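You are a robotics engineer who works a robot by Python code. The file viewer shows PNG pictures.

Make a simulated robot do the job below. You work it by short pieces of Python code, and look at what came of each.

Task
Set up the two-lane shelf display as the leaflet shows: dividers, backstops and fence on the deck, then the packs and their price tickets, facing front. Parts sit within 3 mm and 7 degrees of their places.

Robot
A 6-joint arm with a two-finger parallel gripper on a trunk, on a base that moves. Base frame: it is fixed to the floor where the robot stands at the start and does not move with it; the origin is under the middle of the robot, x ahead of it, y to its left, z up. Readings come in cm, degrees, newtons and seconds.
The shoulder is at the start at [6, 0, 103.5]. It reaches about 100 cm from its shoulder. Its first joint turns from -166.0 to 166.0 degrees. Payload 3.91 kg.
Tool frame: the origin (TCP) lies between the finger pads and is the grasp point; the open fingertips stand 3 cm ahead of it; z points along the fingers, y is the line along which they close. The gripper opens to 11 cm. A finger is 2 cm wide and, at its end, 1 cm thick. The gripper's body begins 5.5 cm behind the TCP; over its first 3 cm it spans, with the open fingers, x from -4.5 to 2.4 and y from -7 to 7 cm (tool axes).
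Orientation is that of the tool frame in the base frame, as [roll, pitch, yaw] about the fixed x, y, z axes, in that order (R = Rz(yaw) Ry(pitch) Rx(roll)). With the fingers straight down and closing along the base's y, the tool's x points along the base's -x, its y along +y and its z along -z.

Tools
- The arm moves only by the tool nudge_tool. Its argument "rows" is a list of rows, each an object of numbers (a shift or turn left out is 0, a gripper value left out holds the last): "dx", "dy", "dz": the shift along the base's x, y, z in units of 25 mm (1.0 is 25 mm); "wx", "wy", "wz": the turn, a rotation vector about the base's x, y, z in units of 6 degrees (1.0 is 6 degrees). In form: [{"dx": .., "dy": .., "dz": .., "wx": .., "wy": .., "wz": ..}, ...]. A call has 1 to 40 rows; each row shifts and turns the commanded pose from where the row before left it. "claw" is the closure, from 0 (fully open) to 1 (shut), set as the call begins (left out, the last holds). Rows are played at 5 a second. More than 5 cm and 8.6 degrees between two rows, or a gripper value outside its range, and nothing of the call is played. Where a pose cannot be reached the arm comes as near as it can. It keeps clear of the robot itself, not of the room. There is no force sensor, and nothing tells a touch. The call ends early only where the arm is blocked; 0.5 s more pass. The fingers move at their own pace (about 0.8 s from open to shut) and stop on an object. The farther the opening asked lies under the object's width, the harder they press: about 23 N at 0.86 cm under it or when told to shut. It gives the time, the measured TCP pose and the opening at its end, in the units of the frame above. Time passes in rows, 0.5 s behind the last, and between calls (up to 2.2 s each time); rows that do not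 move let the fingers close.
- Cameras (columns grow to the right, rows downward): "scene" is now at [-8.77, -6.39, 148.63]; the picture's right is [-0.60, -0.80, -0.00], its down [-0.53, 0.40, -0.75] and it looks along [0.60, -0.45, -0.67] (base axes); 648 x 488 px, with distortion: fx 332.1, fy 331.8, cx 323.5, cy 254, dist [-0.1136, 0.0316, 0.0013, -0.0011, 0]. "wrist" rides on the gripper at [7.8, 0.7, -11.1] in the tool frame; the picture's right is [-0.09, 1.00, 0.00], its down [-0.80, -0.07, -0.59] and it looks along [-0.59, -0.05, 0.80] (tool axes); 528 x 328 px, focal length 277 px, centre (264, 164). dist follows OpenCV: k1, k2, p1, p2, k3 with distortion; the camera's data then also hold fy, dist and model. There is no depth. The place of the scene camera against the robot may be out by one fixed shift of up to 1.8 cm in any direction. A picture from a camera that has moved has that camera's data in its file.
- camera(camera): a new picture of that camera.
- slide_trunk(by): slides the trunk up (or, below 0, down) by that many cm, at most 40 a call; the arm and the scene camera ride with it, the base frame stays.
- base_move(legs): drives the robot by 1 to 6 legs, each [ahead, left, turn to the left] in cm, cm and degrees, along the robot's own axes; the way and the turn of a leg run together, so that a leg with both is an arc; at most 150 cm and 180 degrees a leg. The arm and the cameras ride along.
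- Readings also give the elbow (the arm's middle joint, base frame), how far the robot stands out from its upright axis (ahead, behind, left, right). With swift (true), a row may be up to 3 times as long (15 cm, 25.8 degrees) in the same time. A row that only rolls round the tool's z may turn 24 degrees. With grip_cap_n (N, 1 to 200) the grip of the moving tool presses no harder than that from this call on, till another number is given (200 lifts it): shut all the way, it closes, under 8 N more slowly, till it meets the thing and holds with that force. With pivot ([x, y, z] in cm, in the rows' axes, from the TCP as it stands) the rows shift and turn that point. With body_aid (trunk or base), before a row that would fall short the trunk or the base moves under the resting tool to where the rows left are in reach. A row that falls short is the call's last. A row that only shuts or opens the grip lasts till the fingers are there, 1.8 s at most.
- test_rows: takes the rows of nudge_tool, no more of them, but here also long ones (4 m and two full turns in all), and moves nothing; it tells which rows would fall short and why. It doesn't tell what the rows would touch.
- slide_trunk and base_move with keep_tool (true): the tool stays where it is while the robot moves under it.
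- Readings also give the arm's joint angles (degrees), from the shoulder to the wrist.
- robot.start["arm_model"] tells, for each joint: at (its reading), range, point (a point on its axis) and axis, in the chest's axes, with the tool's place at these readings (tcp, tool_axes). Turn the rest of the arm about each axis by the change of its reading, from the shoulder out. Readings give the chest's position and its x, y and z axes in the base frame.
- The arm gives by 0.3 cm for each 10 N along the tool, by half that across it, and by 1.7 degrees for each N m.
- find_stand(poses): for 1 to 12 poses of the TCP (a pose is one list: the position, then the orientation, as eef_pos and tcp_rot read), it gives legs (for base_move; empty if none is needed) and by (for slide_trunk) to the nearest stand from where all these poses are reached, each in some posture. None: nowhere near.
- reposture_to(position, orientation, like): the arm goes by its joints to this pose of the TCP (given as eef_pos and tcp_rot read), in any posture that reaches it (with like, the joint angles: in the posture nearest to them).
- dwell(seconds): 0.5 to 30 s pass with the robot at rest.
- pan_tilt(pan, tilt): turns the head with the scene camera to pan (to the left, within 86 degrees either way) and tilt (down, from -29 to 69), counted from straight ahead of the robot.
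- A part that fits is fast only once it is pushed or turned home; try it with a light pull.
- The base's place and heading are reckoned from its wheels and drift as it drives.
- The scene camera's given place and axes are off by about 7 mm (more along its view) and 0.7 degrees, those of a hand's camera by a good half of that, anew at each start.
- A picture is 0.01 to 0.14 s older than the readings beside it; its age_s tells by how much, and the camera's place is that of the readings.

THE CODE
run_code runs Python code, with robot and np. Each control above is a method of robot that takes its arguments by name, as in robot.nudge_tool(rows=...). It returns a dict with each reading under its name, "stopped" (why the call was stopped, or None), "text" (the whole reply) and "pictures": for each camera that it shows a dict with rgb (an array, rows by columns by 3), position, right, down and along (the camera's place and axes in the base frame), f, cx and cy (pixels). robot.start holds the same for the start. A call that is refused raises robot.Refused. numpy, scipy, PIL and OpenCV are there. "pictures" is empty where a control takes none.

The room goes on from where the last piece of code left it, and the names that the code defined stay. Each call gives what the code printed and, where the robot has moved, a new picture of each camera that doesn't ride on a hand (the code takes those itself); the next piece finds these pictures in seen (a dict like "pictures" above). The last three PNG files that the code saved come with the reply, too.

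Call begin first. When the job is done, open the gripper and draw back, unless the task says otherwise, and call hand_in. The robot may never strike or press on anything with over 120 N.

Request:
begin()

```text
The code runs in /workdir/runs/start0.
clock: 0.0
eef_pos: [21.01, -38.58, 118.42]
tcp_rot: [179.9, 0.1, -180.0]
grip_width: 10.99
joint angles: [59.7, 13.5, 0.0, 80.5, 0.0, 85.9, -59.7]
elbow: [8.6, -4.43, 146.39]
trunk travel left (down, up): [-45.0, 9.0]
robot x, y, heading: [0.33, 0.16, -0.1]
stands out: [31.3, 28.0, 28.0, 45.6]
chest position: [-0.11, -0.04, 103.38]
chest axes: [[1.0, 0.0, 0.0], [0.0, 1.0, 0.001], [0.0, -0.001, 1.0]]
head pan, tilt: [-37.2, 41.7]
at 0 s; pictures: scene
```

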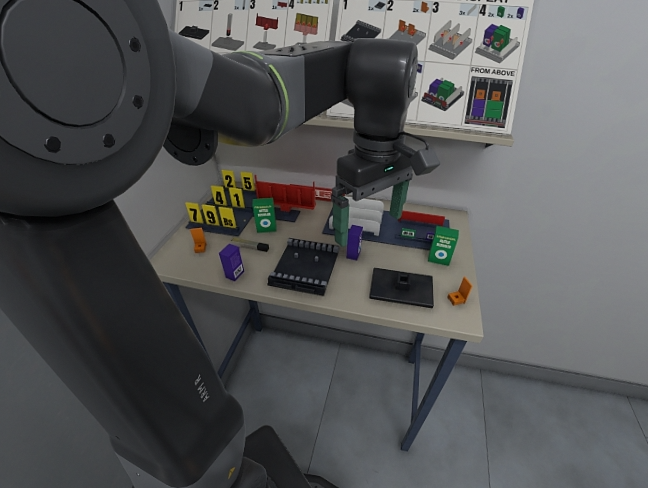

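```python
import cv2, json, time
from PIL import Image
print({k:(v if k not in('pictures',) else None) for k,v in robot.start.items()})
def save(p,name,scale=2):
    im=Image.fromarray(p['rgb']); im=im.resize((int(im.width*scale),int(im.height*scale)),Image.LANCZOS); im.save(name)
r=robot.camera(camera='wrist'); p=r['pictures']['wrist']; print({k:v for k,v in p.items() if k!='rgb'}); save(p,'w.png',2)
r=robot.camera(camera='scene'); p=r['pictures']['scene']; print({k:v for k,v in p.items() if k!='rgb'}); save(p,'s.png',2.5)
```

```text
{'stopped': None, 'text': 'clock: 0.0\neef_pos: [21.01, -38.58, 118.42]\ntcp_rot: [179.9, 0.1, -180.0]\ngrip_width: 10.99\njoint angles: [59.7, 13.5, 0.0, 80.5, 0.0, 85.9, -59.7]\nelbow: [8.6, -4.43, 146.39]\ntrunk travel left (down, up): [-45.0, 9.0]\nrobot x, y, heading: [0.33, 0.16, -0.1]\nstands out: [31.3, 28.0, 28.0, 45.6]\nchest position: [-0.11, -0.04, 103.38]\nchest axes: [[1.0, 0.0, 0.0], [0.0, 1.0, 0.001], [0.0, -0.001, 1.0]]\nhead pan, tilt: [-37.2, 41.7]', 'clock': 0.0, 'eef_pos': [21.01, -38.58, 118.42], 'tcp_rot': [179.9, 0.1, -180.0], 'grip_width': 10.99, 'joint angles': [59.7, 13.5, 0.0, 80.5, 0.0, 85.9, -59.7], 'elbow': [8.6, -4.43, 146.39], 'trunk travel left (down, up)': [-45.0, 9.0], 'robot x, y, heading': [0.33, 0.16, -0.1], 'stands out': [31.3, 28.0, 28.0, 45.6], 'chest position': [-0.11, -0.04, 103.38], 'chest axes': [[1.0, 0.0, 0.0], [0.0, 1.0, 0.001], [0.0, -0.001, 1.0]], 'head pan, tilt': [-37.2, 41.7], 'pictures': None, 'arm_model': {'at': [59.71, 13.53, 0.0, 80.55, 0.0, 85.93, -59.71], 'range': [[-164.0, 164.0], [-84.0, 118.0], [0.0, 0.0], [2.0, 152.0], [-164.0, 164.0], [-115.0, 115.0], [-172.0, 172.0]], 'point': [[6.0, 0.09, -17.99], [6.0, 0.1, 0.01], [7.53, -2.49, 12.56], [8.63, -4.34, 42.99], [14.24, -13.96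, 37.2], [20.94, -38.33, 35.48], [20.94, -38.34, 28.48]], 'axis': [[0.0, -0.001, -1.0], [0.8635, 0.5044, -0.0005], [0.0, 0.0, 0.0], [0.8635, 0.5044, -0.0005], [0.5031, -0.8614, -0.0702], [0.8635, 0.5044, -0.0006], [-0.0001, -0.001, -1.0]], 'slides': [False, False, False, False, False, False, False], 'tcp': [20.94, -38.35, 14.98], 'tool_axes': [[-1.0, 0.0, 0.0001], [0.0, 1.0, -0.001], [-0.0001, -0.001, -1.0]]}}
{'position': array([ 13.09, -37.81, 129.57]), 'right': array([0.0874, 0.9962, 0.0012]), 'down': array([ 0.8008, -0.071 ,  0.5947]), 'along': array([ 0.5925, -0.051 , -0.8039]), 'f': 277.4, 'cx': 264.0, 'cy': 164.0, 'age_s': 0.083}
{'position': array([ -8.77,  -6.39, 148.63]), 'right': array([-0.6039, -0.7971, -0.0008]), 'down': array([-0.53  ,  0.4023, -0.7465]), 'along': array([ 0.5953, -0.4504, -0.6654]), 'f': 332.1, 'cx': 323.5, 'cy': 254.0, 'fy': 331.8, 'dist': array([-0.1136,  0.0316,  0.0013, -0.0011,  0.    ]), 'model': 'radial', 'age_s': 0.072}
at 0 s; pictures: w.png, s.png
```

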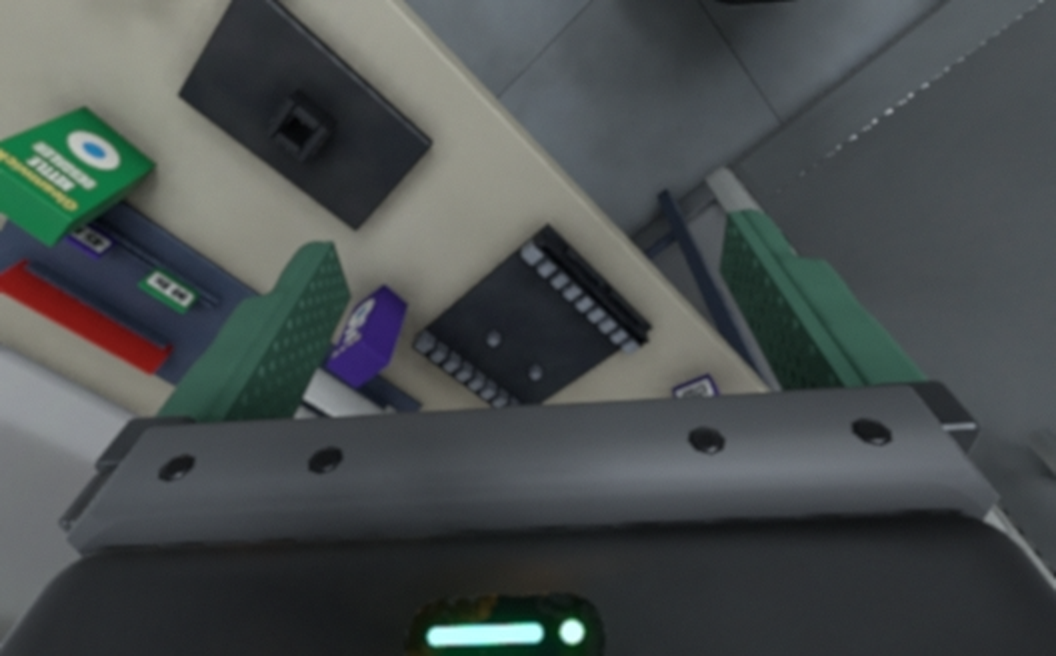

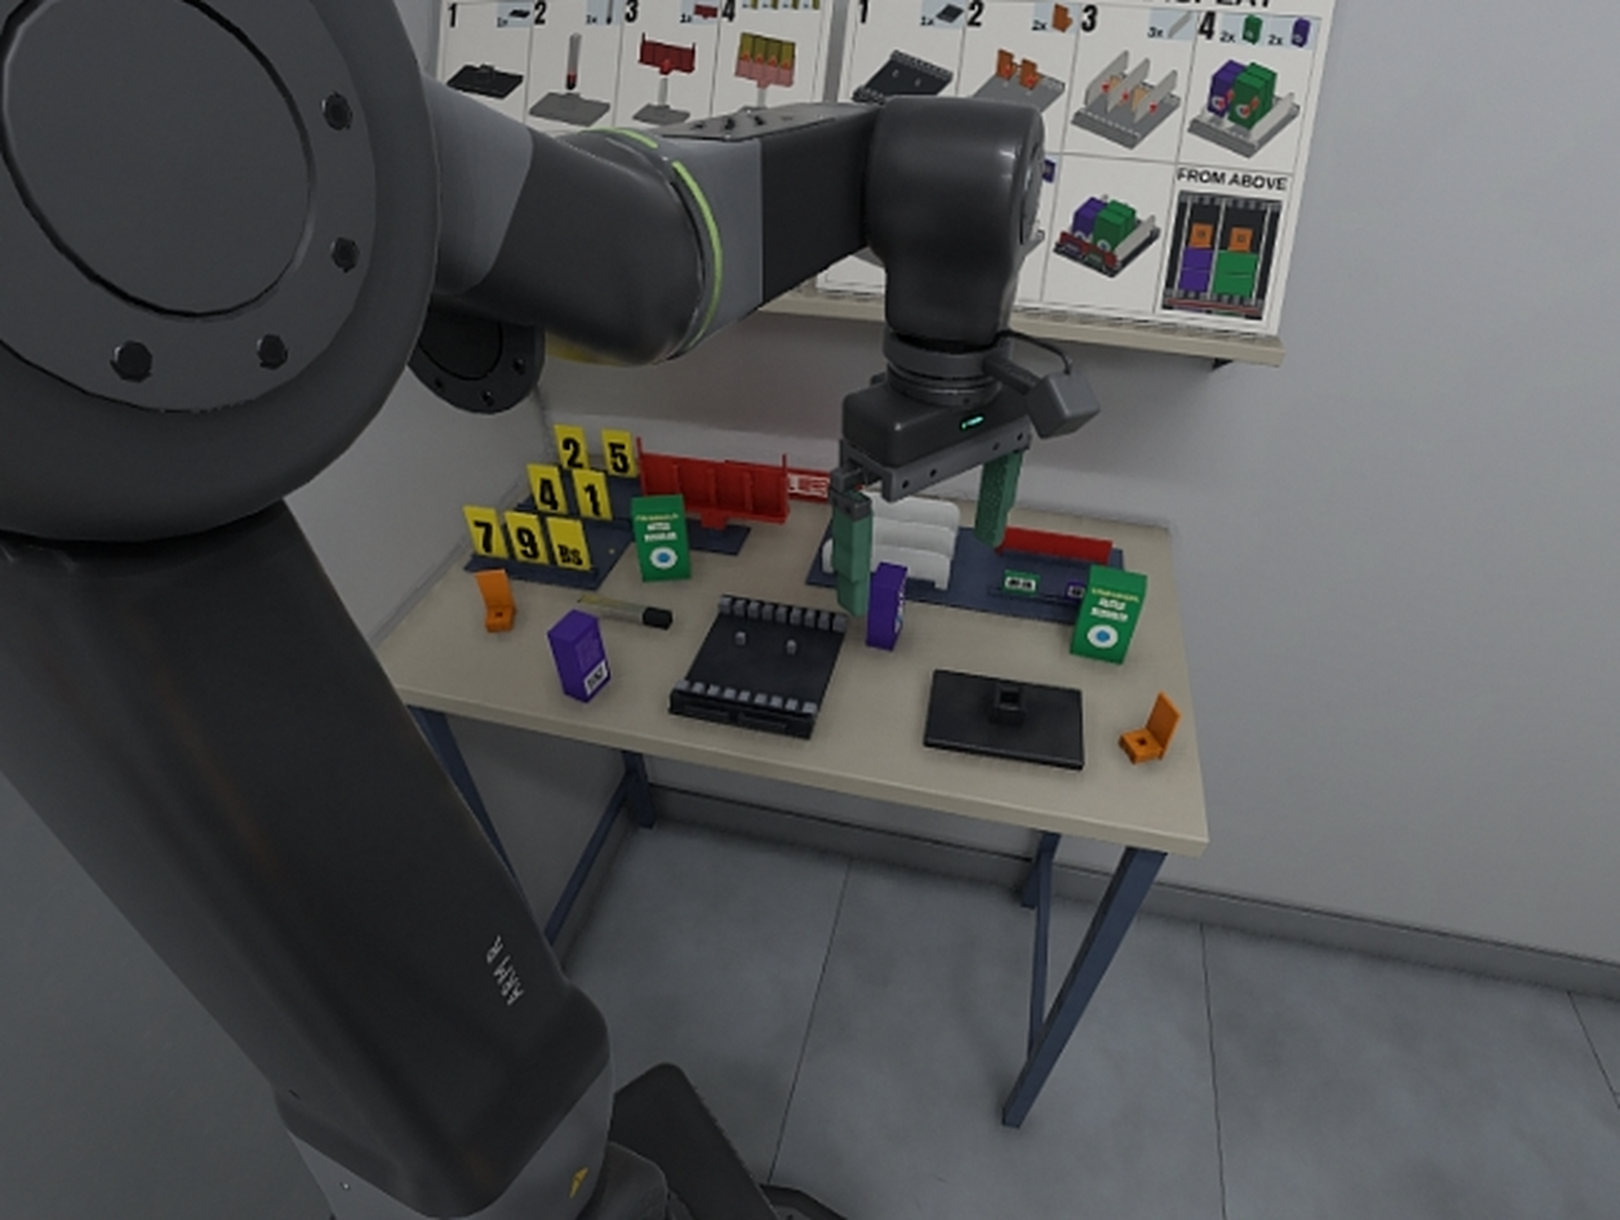

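```python
from scipy.spatial.transform import Rotation as Rot
np.set_printoptions(precision=2,suppress=True,linewidth=150)
def ray(p,u,v):
    if 'dist' in p and p['dist'] is not None:
        K=np.array([[p['f'],0,p['cx']],[0,p.get('fy',p['f']),p['cy']],[0,0,1]])
        xy=cv2.undistortPointsIter(np.array([[[u,v]]],float),K,np.array(p['dist'],float),None,None,(3,50,1e-9))[0,0]
    else: xy=[(u-p['cx'])/p['f'],(v-p['cy'])/p['f']]
    d=p['along']+xy[0]*p['right']+xy[1]*p['down']
    return np.array(p['position'],float),d/np.linalg.norm(d)
def onz(p,u,v,z):
    o,d=ray(p,u,v); return o+d*(z-o[2])/d[2]
def tri(obs):
    A=np.zeros((3,3));b=np.zeros(3);rs=[]
    for p,u,v in obs:
        o,d=ray(p,u,v);M=np.eye(3)-np.outer(d,d);A+=M;b+=M@o;rs.append((o,M))
    X=np.linalg.solve(A,b)
    return X,np.array([np.linalg.norm(M@(X-o)) for o,M in rs])
def proj(p,X):
    X=np.atleast_2d(np.array(X,float))-p['position']
    x=X@p['right']/(X@p['along']);y=X@p['down']/(X@p['along'])
    if 'dist' in p and p['dist'] is not None:
        k1,k2,p1,p2,k3=p['dist'];r2=x*x+y*y;k=1+k1*r2+k2*r2**2+k3*r2**3
        x,y=x*k+2*p1*x*y+p2*(r2+2*x*x),y*k+p1*(r2+2*y*y)+2*p2*x*y
    return np.c_[p['f']*x+p['cx'],p.get('fy',p['f'])*y+p['cy']]
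S0=p; W0=robot.camera(camera='wrist')['pictures']['wrist']
for s,w in [((740,636),(535,372)),((791,646),(493,338)),((1083,678),(180,94)),((934,671),(357,226)),((925,742),(430,142)),((1103,636),(93,151))]:
    print(tri([(S0,s[0]/2.5,s[1]/2.5),(W0,w[0]/2,w[1]/2)]))
for s in [(1207,840),(1174,525),(395,690),(553,450)]:
    print(onz(S0,s[0]/2.5,s[1]/2.5,75))
```

```text
(array([ 47.64, -40.09,  90.07]), array([0.19, 0.19]))
(array([ 43.26, -43.54,  90.  ]), array([0.13, 0.13]))
(array([ 19.49, -59.54,  94.51]), array([0.35, 0.35]))
(array([ 31.09, -52.48,  90.56]), array([0.14, 0.14]))
(array([ 25.38, -45.88,  89.68]), array([0.02, 0.02]))
(array([ 22.9 , -67.88,  92.84]), array([0.18, 0.18]))
[  5.02 -70.31  75.  ]
[  42.78 -119.33   75.  ]
[80.59 -7.96 75.  ]
[125.57 -49.79  75.  ]
at 0 s; pictures: none, as the robot has not moved
```

```python
for s in [(1207,840),(1174,525),(395,690),(553,450)]:
    print(onz(S0,s[0]/2.5,s[1]/2.5,87))
r=robot.pan_tilt(pan=-50,tilt=15); print(r['text'])
p=robot.camera(camera='scene')['pictures']['scene'];save(p,'s.png',2.5)
```

```text
[  2.78 -59.9   87.  ]
[  34.38 -100.92   87.  ]
[66.02 -7.7  87.  ]
[103.67 -42.72  87.  ]
clock: 1.3
eef_pos: [21.03, -38.6, 118.43]
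tcp_rot: [179.9, 0.1, -180.0]
grip_width: 10.99
joint angles: [59.7, 13.6, 0.0, 80.5, 0.0, 86.0, -59.7]
elbow: [8.6, -4.43, 146.39]
trunk travel left (down, up): [-45.0, 9.0]
robot x, y, heading: [0.33, 0.16, -0.1]
stands out: [31.4, 28.0, 28.0, 45.6]
chest position: [-0.12, -0.04, 103.38]
chest axes: [[1.0, 0.0, 0.0], [0.0, 1.0, 0.001], [0.0, -0.001, 1.0]]
head pan, tilt: [-50.0, 14.9]
at 1 s; pictures: scene, s.png
```

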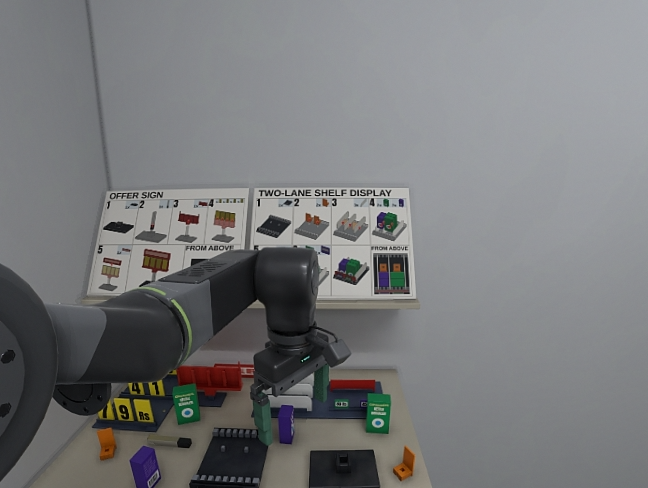

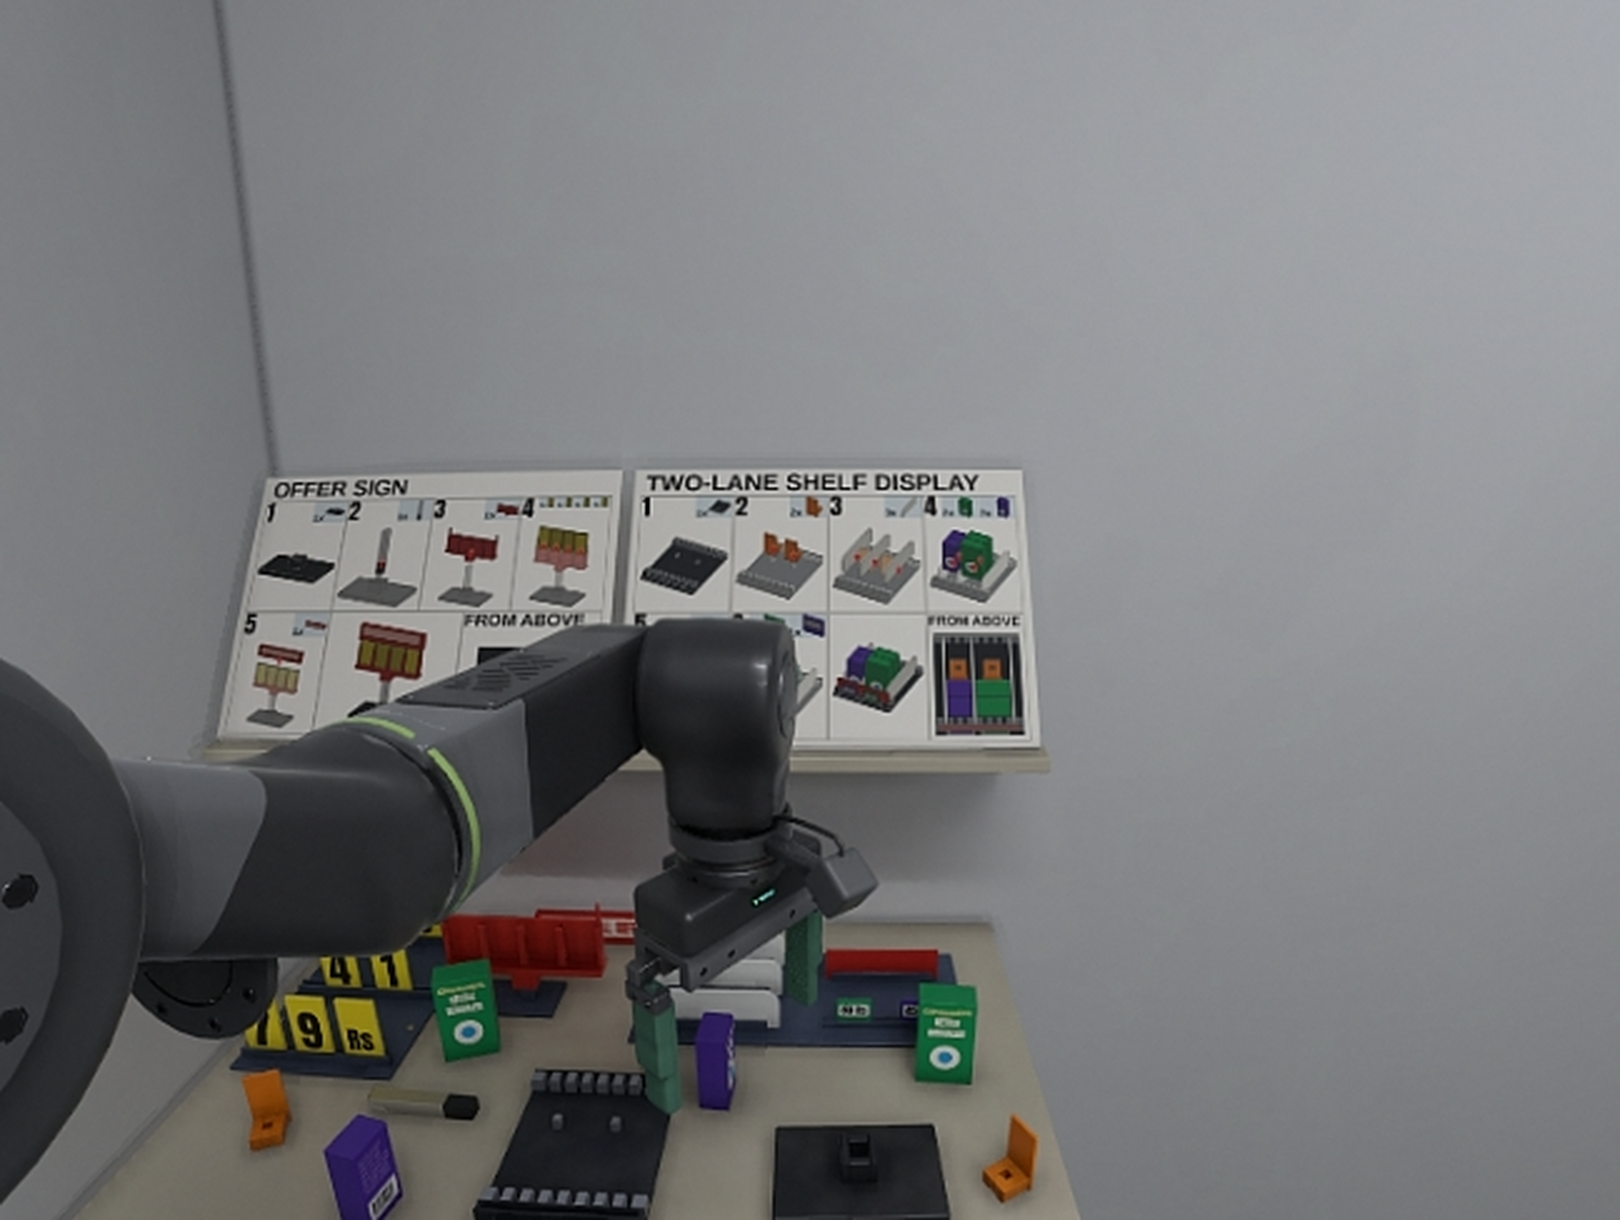

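```python
S1=p
r=robot.pan_tilt(pan=-50,tilt=69)
p=robot.camera(camera='scene')['pictures']['scene'];save(p,'s.png',2); S2=p
print({k:v for k,v in p.items() if k!='rgb'})
for a,b in [((1022,470),None)]:pass
print(tri([(S0,1281/2.5,335/2.5),(S1,1040/2.5,746/2.5)]))
```

```text
{'position': array([-12.81,  -5.15, 144.56]), 'right': array([-0.77, -0.64, -0.  ]), 'down': array([-0.6 ,  0.71, -0.36]), 'along': array([ 0.23, -0.28, -0.93]), 'f': 332.1, 'cx': 323.5, 'cy': 254.0, 'fy': 331.8, 'dist': array([-0.11,  0.03,  0.  , -0.  ,  0.  ]), 'model': 'radial', 'age_s': 0.077}
(array([ 22.56, -84.09, 121.33]), array([0.09, 0.09]))
at 3 s; pictures: scene, s.png
```

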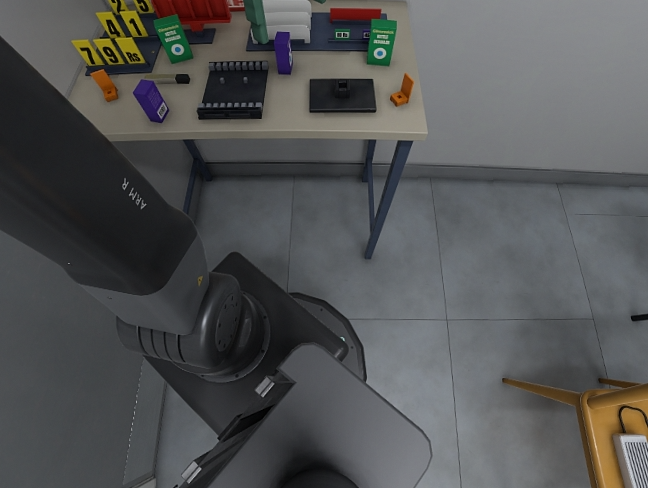

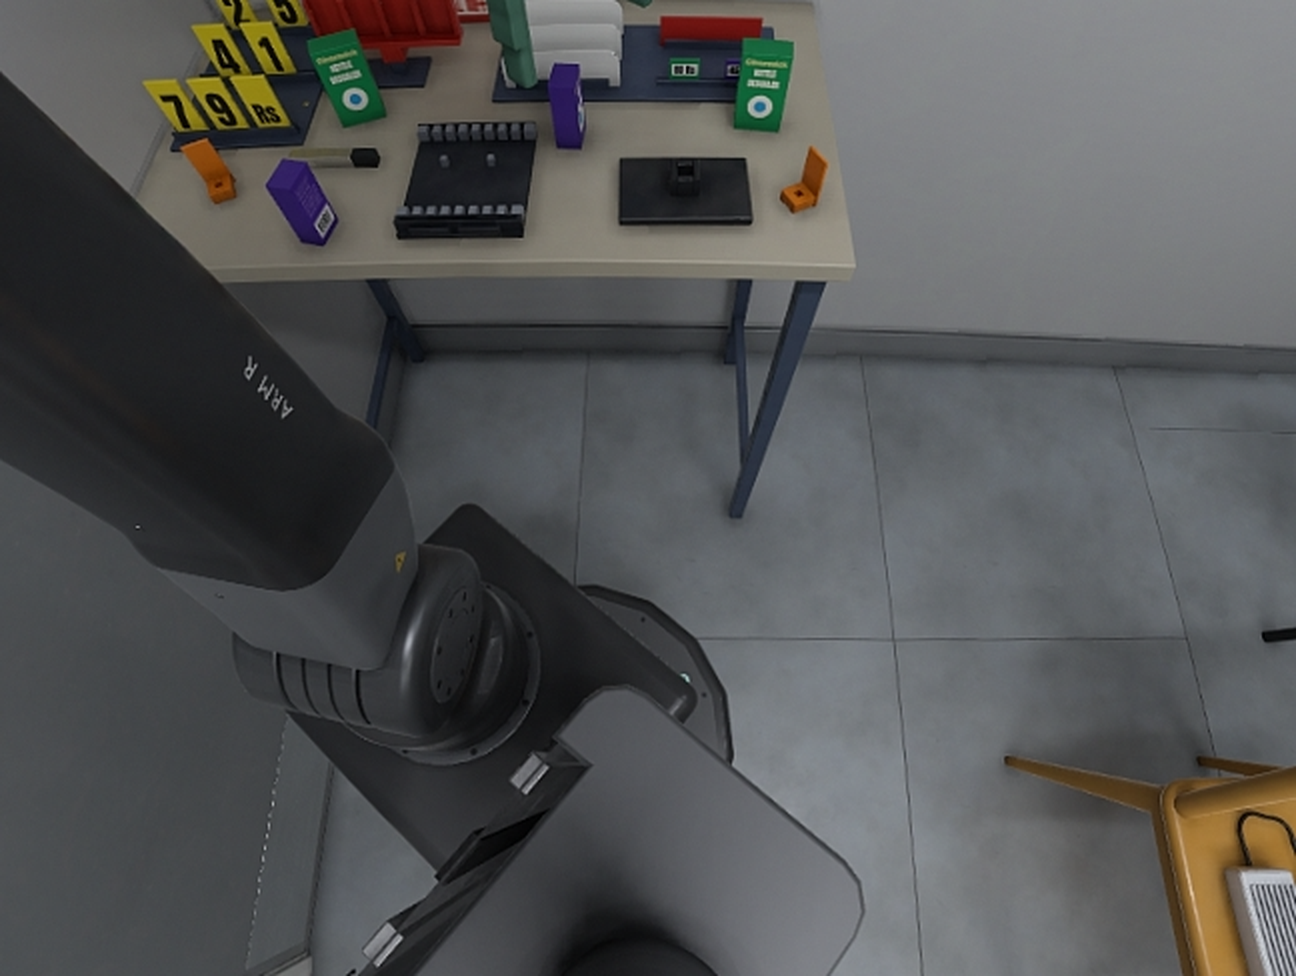

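```python
TH=np.radians(-50.5)
def setframe(th):
    global TH,EV,EU,RT
    TH=th;EV=np.array([np.cos(th),np.sin(th),0]);EU=np.array([np.sin(th),-np.cos(th),0]);RT=np.c_[EU,EV,[0,0,1]]
setframe(TH)
def T(X): return np.array(X,float)@RT
def B(X): return np.array(X,float)@RT.T
print(T(onz(S2,235,252,85.4)),T(onz(S2,348,345,85.4)),T(onz(S2,143,358,85.4)))
print('table',T(onz(S2,427,133,87)),T(onz(S2,108,134,87)),'leg',T(onz(S2,368,258,0)),'wall',T(onz(S2,155,480,0)),T(onz(S2,450,181,0)))
print(T([22.56, -84.09, 121.33]), T(tri([(S0,830/2.5,255/2.5),(S1,627/2.5,700/2.5)])[0]))
print(T(robot.start['eef_pos']))
```

```text
[-4.15 19.   85.4 ] [17.34  1.76 85.4 ] [-18.8   -1.25  85.4 ]
table [35.83 47.34 87.  ] [-37.25  47.62  87.  ] leg [33.33 49.94  0.  ] wall [-52.39 -43.5    0.  ] [78.48 93.37  0.  ]
[ 36.08  79.24 121.33] [-12.59 108.71 115.64]
[  8.33  43.13 118.42]
at 3 s; pictures: none, as the robot has not moved
```

```python
r=robot.base_move(legs=[[8.9,-10.8,0]]);print(r['text'])
r=robot.pan_tilt(pan=-50,tilt=30)
p=robot.camera(camera='scene')['pictures']['scene'];save(p,'s.png',2.5); S3=p
print({k:v for k,v in p.items() if k!='rgb'})
```

```text
clock: 4.6
eef_pos: [29.75, -49.43, 118.27]
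tcp_rot: [179.9, 0.1, 179.9]
grip_width: 10.99
joint angles: [59.7, 13.6, 0.0, 80.5, 0.0, 86.0, -59.7]
elbow: [17.5, -15.23, 146.38]
trunk travel left (down, up): [-45.0, 9.0]
robot x, y, heading: [9.13, -10.71, -0.1]
stands out: [31.4, 28.0, 28.0, 45.7]
chest position: [8.81, -10.9, 103.48]
chest axes: [[1.0, -0.0019, 0.0], [0.0019, 1.0, 0.0012], [0.0, -0.0012, 1.0]]
head pan, tilt: [-50.0, 68.8]
{'position': array([ -0.88, -19.63, 150.85]), 'right': array([-0.77, -0.64, -0.  ]), 'down': array([-0.32,  0.38, -0.87]), 'along': array([ 0.56, -0.66, -0.5 ]), 'f': 332.1, 'cx': 323.5, 'cy': 254.0, 'fy': 331.8, 'dist': array([-0.11,  0.03,  0.  , -0.  ,  0.  ]), 'model': 'radial', 'age_s': 0.072}
at 6 s; pictures: scene, s.png
```

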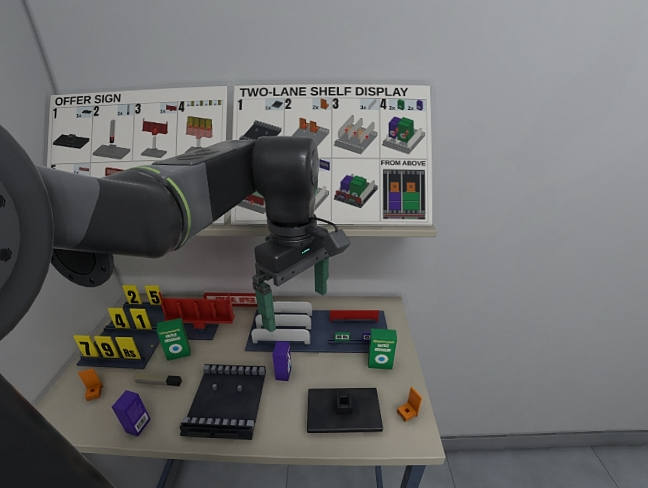

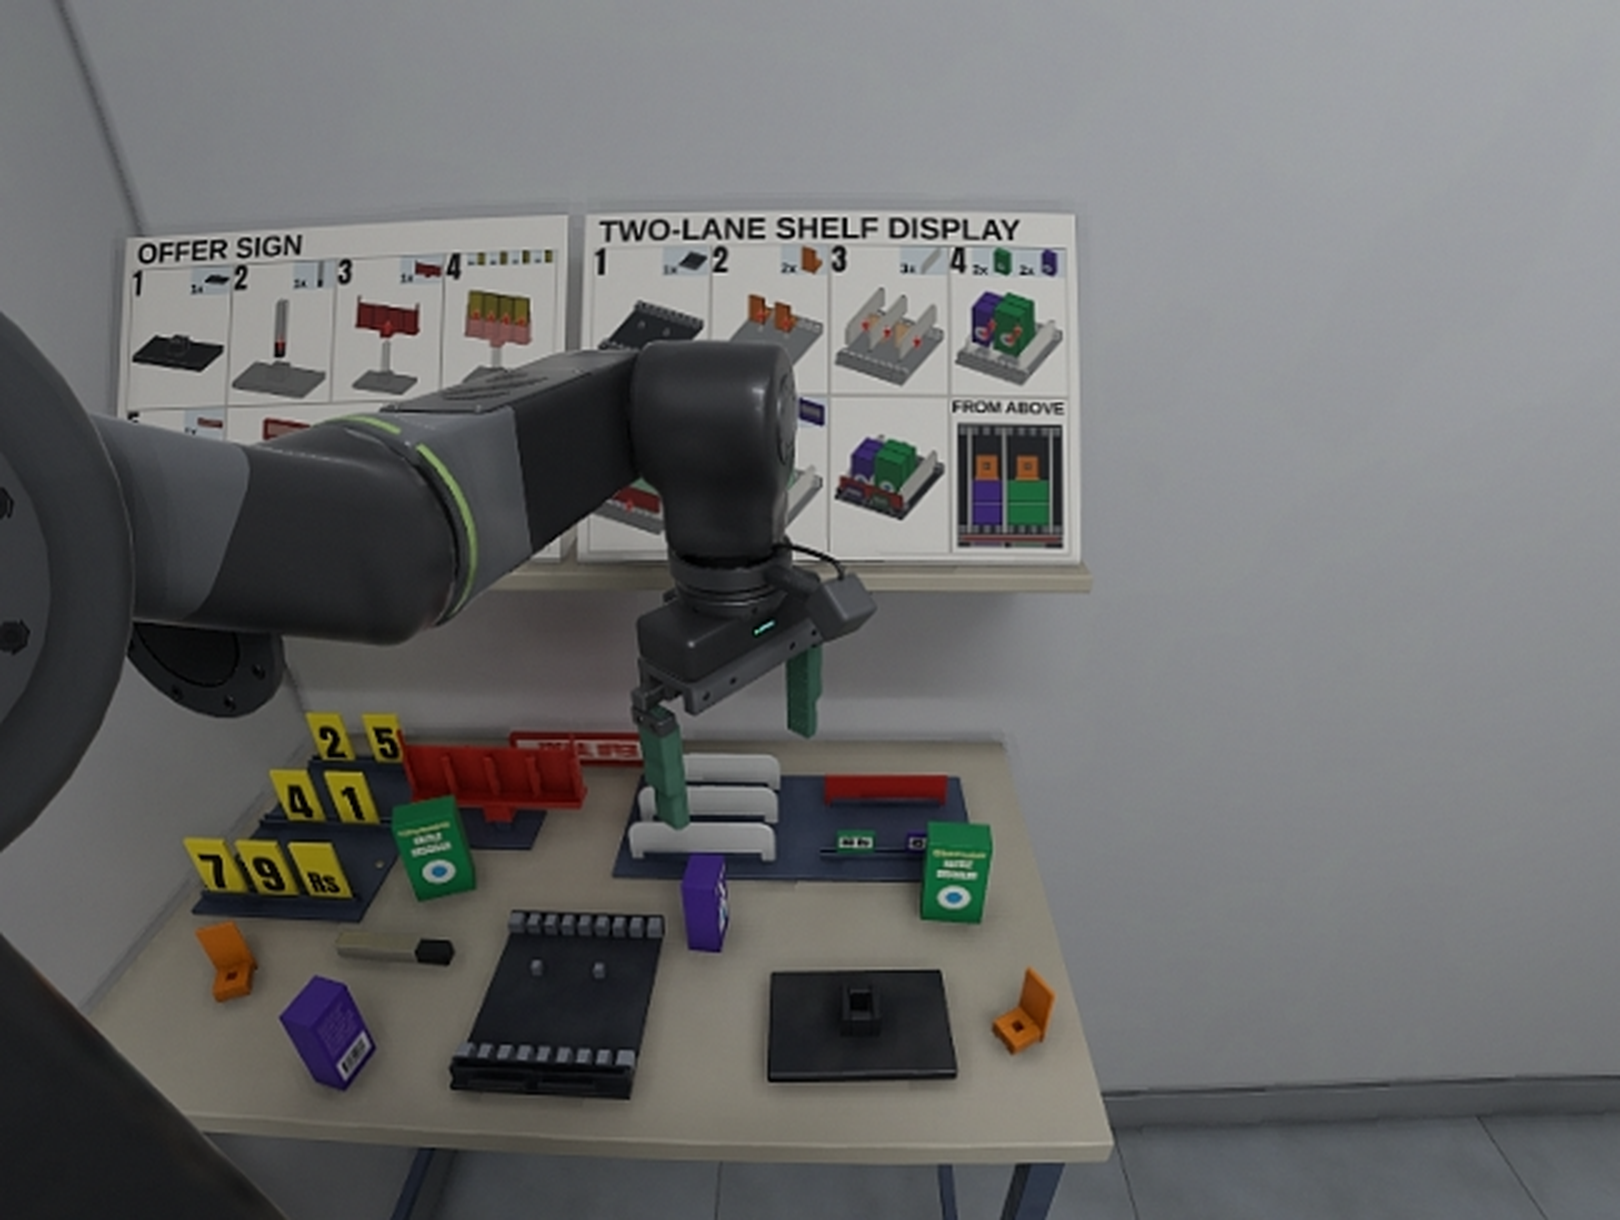

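```python
for nm,a,b in [('leaf BR',(1040,746),(1081,562)),('leaf TR',(1022,470),(1075,213)),('leaf TL',(636,471),(586,213)),('ledge FR',(1050,771),(1092,591)),('table BR',(994,922),(1003,742))]:
    X,e=tri([(S1,a[0]/2.5,a[1]/2.5),(S3,b[0]/2.5,b[1]/2.5)]);print(nm,T(X),e)
ST={}
def upd(r):
    ST['r']=r; ST['pos']=np.array(r['eef_pos'],float); ST['R']=Rot.from_euler('xyz',r['tcp_rot'],degrees=True).as_matrix(); return r
upd(r)
print(T(ST['pos']))
```

```text
leaf BR [ 34.14  73.09 123.85] [0.1 0.1]
leaf TR [ 35.77  92.9  148.14] [0.05 0.05]
leaf TL [ -6.73  93.24 147.97] [0.03 0.03]
ledge FR [ 34.95  71.87 121.88] [0.05 0.05]
table BR [35.91 93.09 91.04] [0.25 0.25]
[  8.49  57.05 118.29]
at 6 s; pictures: none, as the robot has not moved
```

```python
R0=np.array([[0,-1,0],[-1,0,0],[0,0,-1]],float).T   # columns: tool x,y,z in table frame
def RotT(yaw=0,tilt=0,side=0):
    # yaw about vertical (ccw), tilt: fingers swing toward -toolx (away from the camera side)
    return Rot.from_euler('z',yaw,degrees=True).as_matrix()@Rot.from_euler('y',side,degrees=True).as_matrix()@Rot.from_euler('x',tilt,degrees=True).as_matrix()@R0
CMD={'p':ST['pos'].copy(),'R':ST['R'].copy()}
def mkrows(p0,Ra,p1,Rb,step,astep):
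    d=p1-p0; w=Rot.from_matrix(Rb@Ra.T).as_rotvec(degrees=True)
    n=int(max(1,np.ceil(np.linalg.norm(d)/step),np.ceil(np.linalg.norm(w)/astep)))
    return [dict(dx=d[0]/n/2.5,dy=d[1]/n/2.5,dz=d[2]/n/2.5,wx=w[0]/n/6,wy=w[1]/n/6,wz=w[2]/n/6) for _ in range(n)]
def status(tag=''):
    r=ST['r']; e=T(ST['pos']-CMD['p']); ew=T(Rot.from_matrix(ST['R']@CMD['R'].T).as_rotvec(degrees=True))
    print(tag,'T',T(ST['pos']),'err',e,'rot err',ew,'grip',r['grip_width'],'q',r['joint angles'],'t',r['clock'],'STOP '+str(r['stopped']) if r['stopped'] else '')
def go(pT=None,RT_=None,step=3.0,astep=7,claw=None,hold=0,quiet=False,test=False,**kw):
    p1=CMD['p'] if pT is None else B(pT); R1=CMD['R'] if RT_ is None else RT@RT_
    rows=mkrows(CMD['p'],CMD['R'],p1,R1,step,astep)+[dict(dx=0)]*hold
    if test:
        print(robot.test_rows(rows=rows[:40])['text']);return
    for i in range(0,len(rows),40):
        a=dict(rows=rows[i:i+40],**kw)
        if claw is not None:a['claw']=float(claw)
        r=upd(robot.nudge_tool(**a))
        if r['stopped']:
            print(r['text']); CMD['p']=ST['pos'].copy();CMD['R']=ST['R'].copy(); raise RuntimeError('stopped: '+str(r['stopped']))
    CMD['p']=p1.copy();CMD['R']=R1.copy()
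    if not quiet: status()
    return r
def cur(): return T(CMD['p'])
def curR(): return RT.T@CMD['R']
def rel(du=0,dv=0,dz=0,**kw): return go(cur()+np.array([du,dv,dz]),**kw)
PIC={}
def cam(name=None,c='wrist'):
    r=robot.camera(camera=c);p=r['pictures'][c]
    p['tcp']=ST['pos'].copy();p['R']=ST['R'].copy();p['cp']=CMD['p'].copy();p['cR']=CMD['R'].copy();p['grip']=ST['r']['grip_width']
    if name:PIC[name]=p
    return p
def savew(p,name,scale=2.5):
    im=Image.fromarray(p['rgb'][::-1,::-1]); im=im.resize((int(im.width*scale),int(im.height*scale)),Image.LANCZOS); im.save(name)
go([8.5,55,128],RotT(0,55),test=True)
```

```text
every row is in reach
at 6 s; pictures: scene
```

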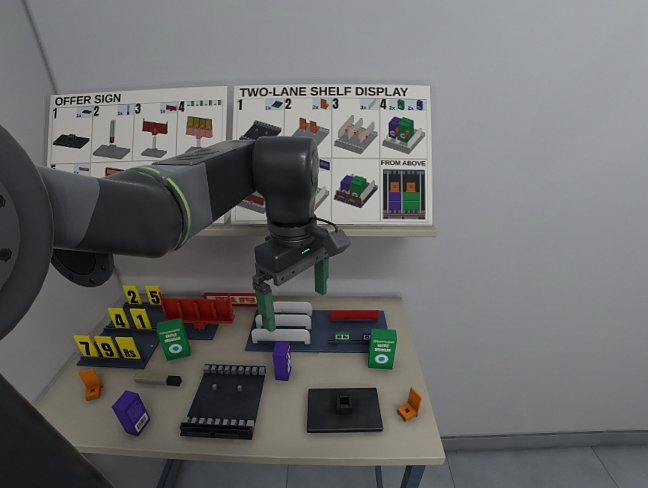

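```python
go([8.5,60,140],RotT(0,55))
p=cam('L1');savew(p,'w.png',3);print(T(p['position']),T(p['along']))
```

```text
T [  8.52  59.85 140.12] err [ 0.02 -0.15  0.12] rot err [-0.2   0.23  0.23] grip 10.99 q [64.9, -4.3, 0.0, 74.6, 14.5, 56.7, -16.5] t 9.1 
[  7.89  46.44 140.13] [0.05 1.   0.02]
at 9 s; pictures: scene, w.png
```

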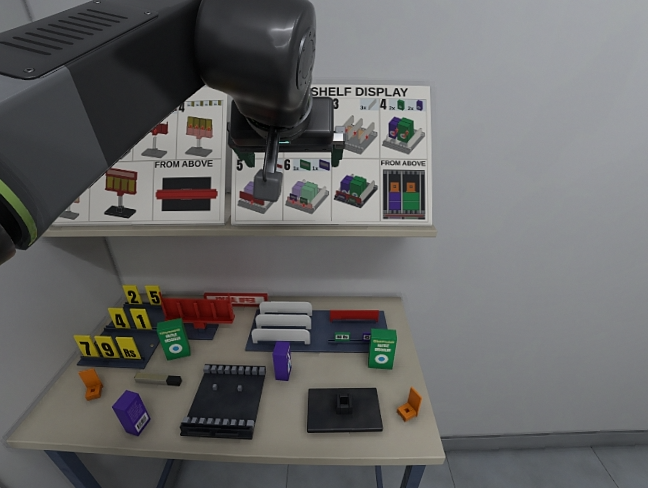

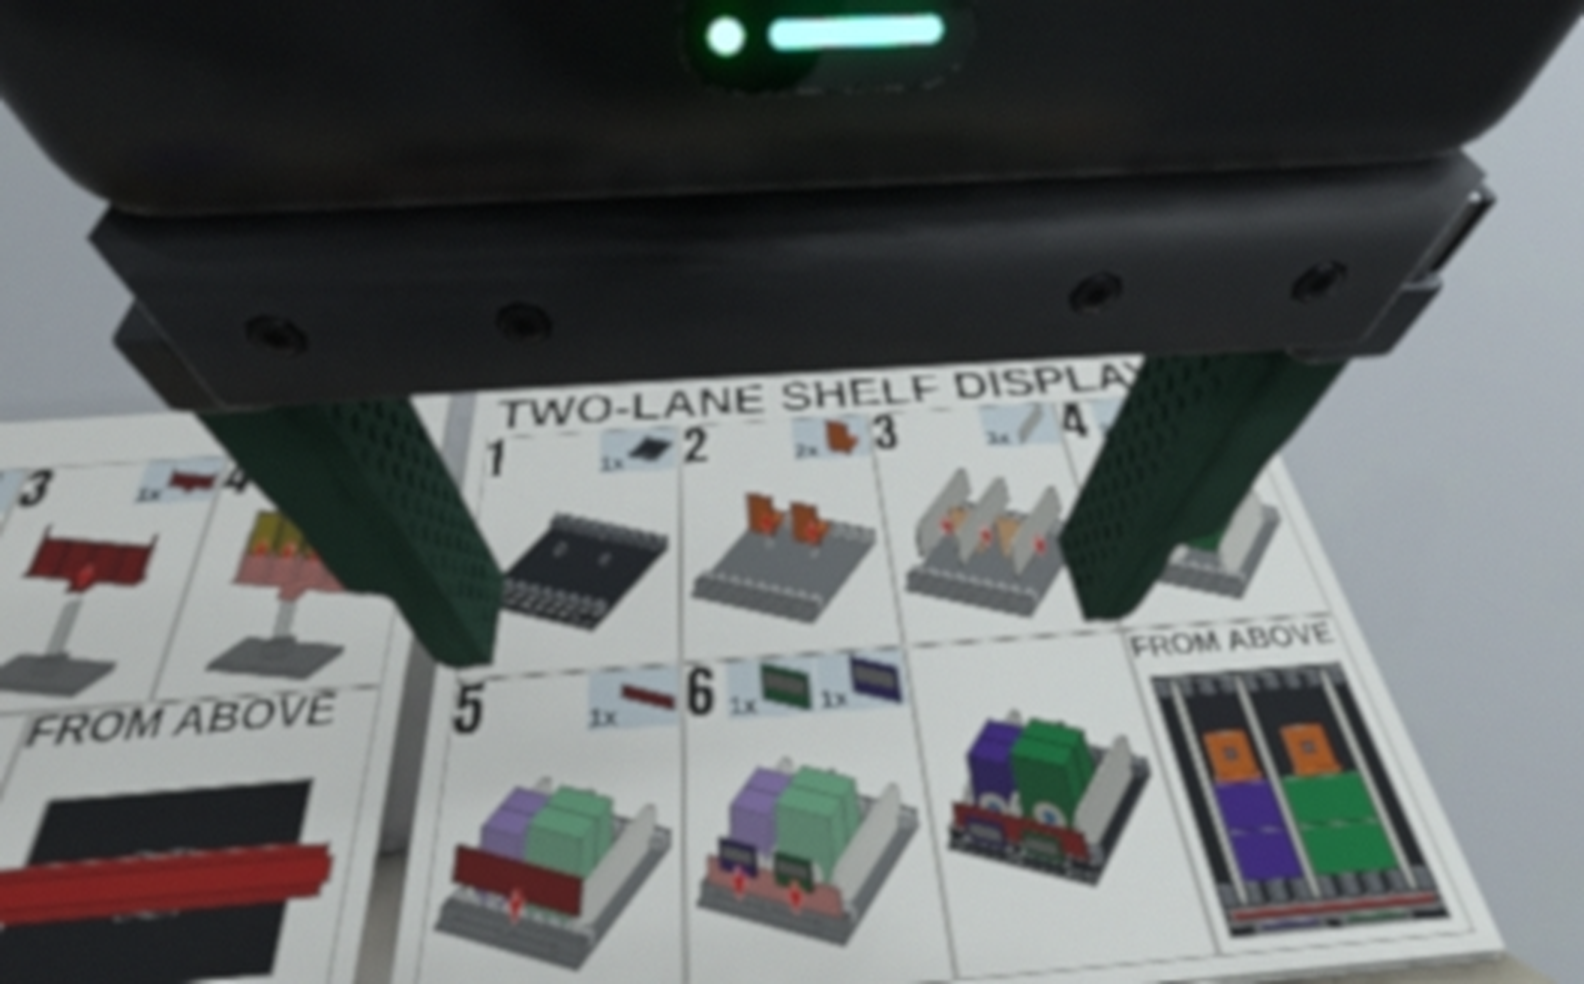

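```python
def wpx(x,y,s): return 527-((x+.5)/s-.5),327-((y+.5)/s-.5)
S4=seen['scene']
L1=PIC['L1']
for nm,a,b in [('leaf BR',(1503,948),(1081,562)),('leaf TL',(478,392),(586,213)),('mid',(683,662),(283*2.5,157*2.5)),('FA TL',(1153,677),(957,423)),('FA BR',(1450,917),(1063,548))]:
    X,e=tri([(L1,*wpx(*a,3)),(S3,b[0]/2.5,b[1]/2.5)]);print(nm,T(X),e)
```

```text
leaf BR [ 35.67  77.65 121.34] [0.29 0.29]
leaf TL [ -6.85  93.97 147.94] [0.08 0.08]
mid [  3.82  88.92 132.87] [0.23 0.23]
FA TL [ 25.1   82.63 131.71] [0.29 0.29]
FA BR [ 34.13  78.21 122.39] [0.26 0.26]
at 9 s; pictures: none, as the robot has not moved
```

```python
CAMP=np.array([7.8,0.7,-11.1])
LO=np.array([-6.7,77.7,121.3]);LU=np.array([0,16.3,26.6]);LU/=np.linalg.norm(LU);LN=np.array([0,-LU[2],LU[1]])
def leafview(u,s,d=22,tilt=35):
    R=RotT(0,tilt);c=LO+LU*s+LN*d;c[0]=u
    return c-R@CAMP,R
def rectplane(p,O,ex,ey,w,h,res):
    xs=(np.arange(int(w*res))+.5)/res;ys=h-(np.arange(int(h*res))+.5)/res
    X,Y=np.meshgrid(xs,ys);P=np.array(O)+X[...,None]*np.array(ex)+Y[...,None]*np.array(ey)
    uv=proj(p,B(P.reshape(-1,3))).reshape(X.shape+(2,)).astype(np.float32)
    return cv2.remap(p['rgb'],uv[...,0],uv[...,1],cv2.INTER_CUBIC)
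ims=[]
for nm,u,s in [('p8',30.2,7),('p7',19.8,7),('p6',9.4,7),('p5',-1,7)]:
    go(*leafview(u,s));p=cam(nm)
    O=LO+LU*(s-7.5);O[0]=u-6.5
    ims.append(rectplane(p,O,[1,0,0],LU,13,15,55))
Image.fromarray(np.hstack(ims[:2])).save('a.png');Image.fromarray(np.hstack(ims[2:])).save('b.png')
```

```text
T [ 30.94  75.52 134.14] err [ 0.04  0.16 -0.  ] rot err [ 0.    0.25 -0.03] grip 10.99 q [81.9, 37.3, 0.0, 25.4, 17.7, 86.5, -27.7] t 11.7 
 T [ 20.36  75.35 134.21] err [-0.14 -0.01  0.07] rot err [0.1 0.  0.1] grip 10.99 q [71.9, 27.8, 0.0, 40.8, 12.2, 78.5, -20.4] t 13.6 
 T [ 10.19  75.47 134.13] err [ 0.09  0.12 -0.01] rot err [ 0.1  -0.08  0.04] grip 10.99 q [60.2, 22.0, 0.0, 50.0, 5.6, 73.4, -9.7] t 14.9 
 T [ -0.46  75.36 134.4 ] err [-0.16  0.01  0.26] rot err [ 0.1  -0.08  0.04] grip 10.99 q [47.2, 19.2, 0.0, 54.6, -2.1, 71.2, 3.2] t 16.2
at 16 s; pictures: scene, a.png, b.png
```

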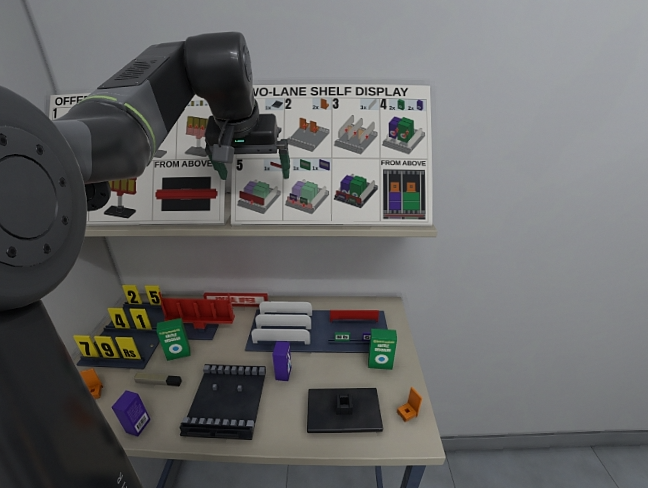

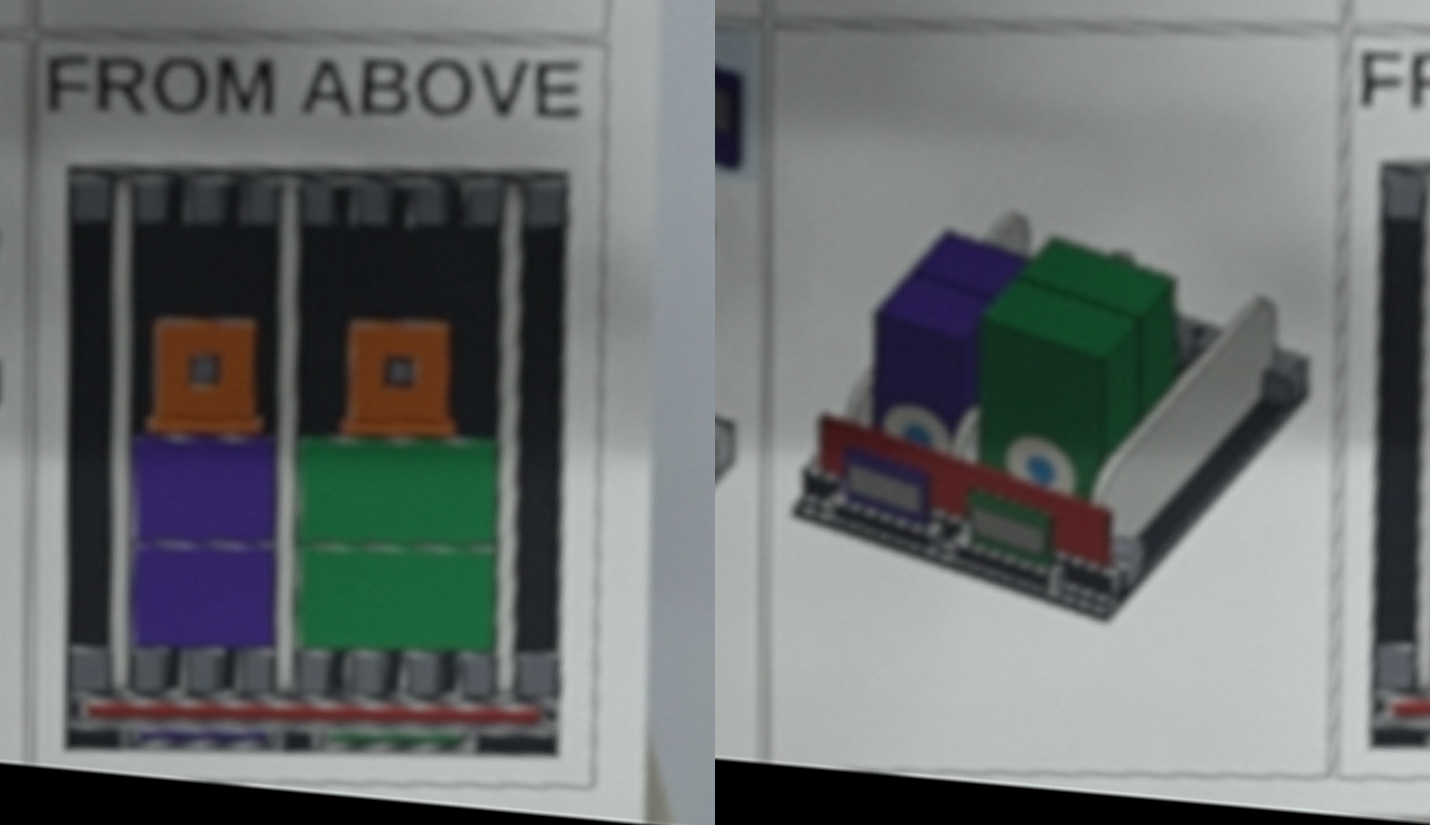

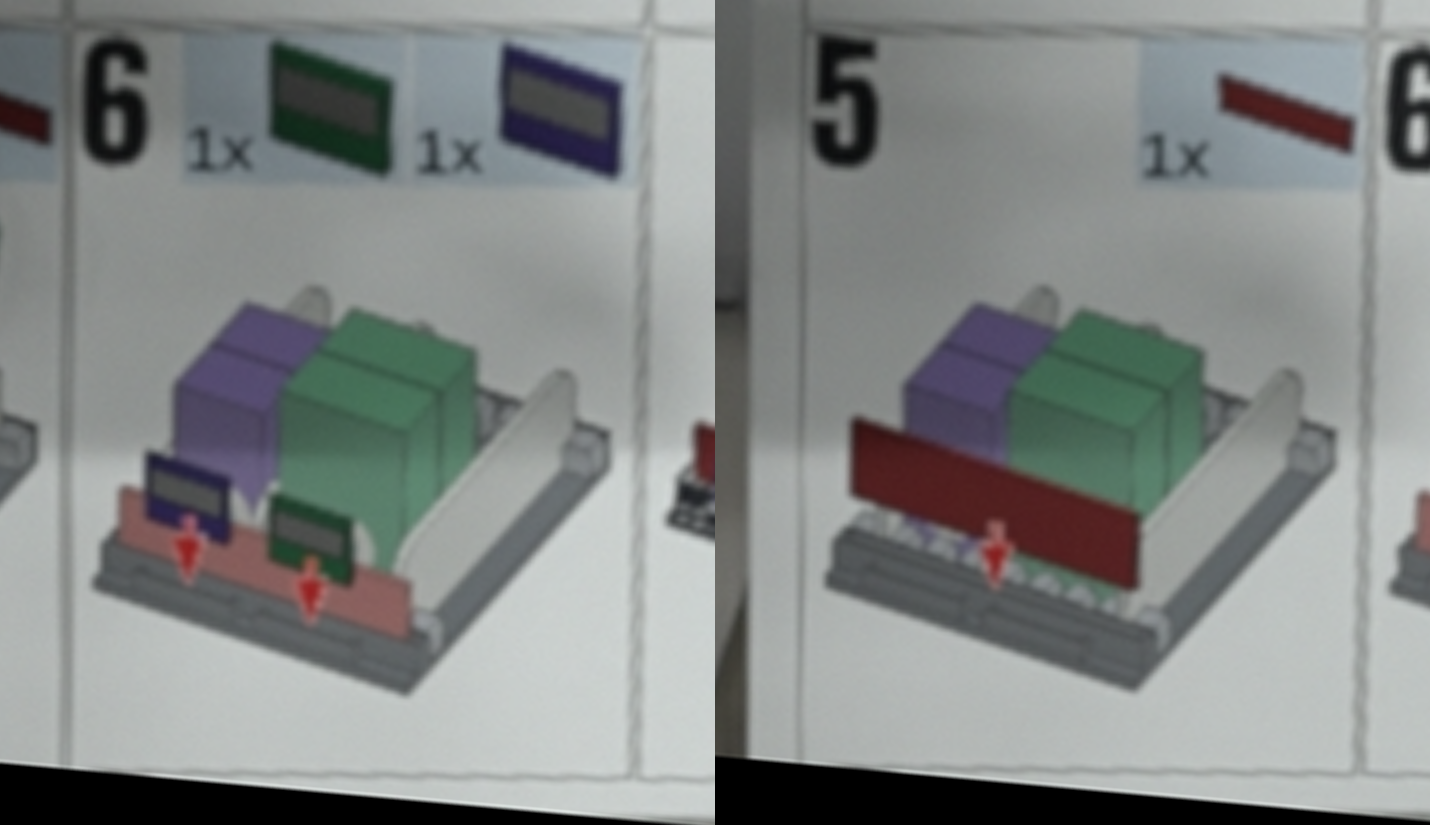

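```python
ims=[]
for nm,u,s in [('p2',9.4,20.5),('p3',19.8,20.5)]:
    pos,R=leafview(u,s-1,d=24,tilt=48)
    print(pos)
    go(pos,R,test=True)
```

```text
[ 10.1   80.89 148.84]
every row is in reach
[ 20.5   80.89 148.84]
would fall short: row 9 (row 9: joint 3 at its end (1 is at the shoulder); short by 1.4 cm and 1.0 degrees; the last pose is in reach with the trunk moved by 5.0 cm; with body_aid the robot looks for a place from which the rows are in reach)
at 16 s; pictures: scene
```

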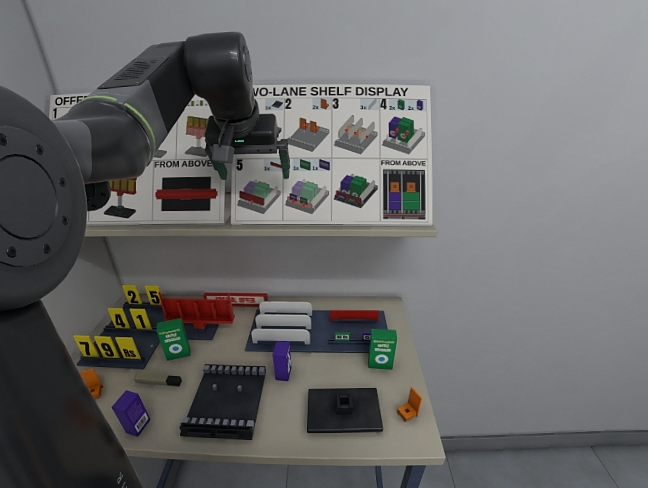

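```python
ims=[]
for nm,u,s,uu in [('p1',-1,20.5,-1),('p2',9.4,20.5,9),('p3',19.8,20.5,17),('p4',30.2,20.5,24)]:
    pos,R=leafview(uu,s-4.5,d=24,tilt=48)
    if nm=='p4': R=RotT(-12,48)
    go(pos,R);p=cam(nm)
    O=LO+LU*(s-7.5);O[0]=u-6.5
    ims.append(rectplane(p,O,[1,0,0],LU,13,15,55))
Image.fromarray(np.hstack(ims[:2])).save('a.png');Image.fromarray(np.hstack(ims[2:])).save('b.png')
```

```text
T [ -0.41  79.08 145.82] err [-0.11  0.02 -0.03] rot err [-0.2   0.07 -0.13] grip 10.99 q [47.3, 23.4, 0.0, 35.0, -2.4, 73.8, 2.8] t 17.8 
 T [  9.58  79.29 145.96] err [-0.12  0.23  0.11] rot err [-0.2   0.13  0.05] grip 10.99 q [59.8, 26.4, 0.0, 29.2, 7.2, 76.9, -7.9] t 19.0 
 T [ 17.64  79.09 145.98] err [-0.06  0.03  0.13] rot err [-0.2   0.13  0.05] grip 10.99 q [69.0, 31.3, 0.0, 20.7, 13.9, 81.9, -14.7] t 20.1 
 T [ 24.82  79.14 145.88] err [0.12 0.07 0.03] rot err [-0.08  0.09  0.17] grip 10.99 q [72.8, 35.8, 0.0, 14.6, 8.0, 82.2, -8.2] t 21.1
at 21 s; pictures: scene, a.png, b.png
```

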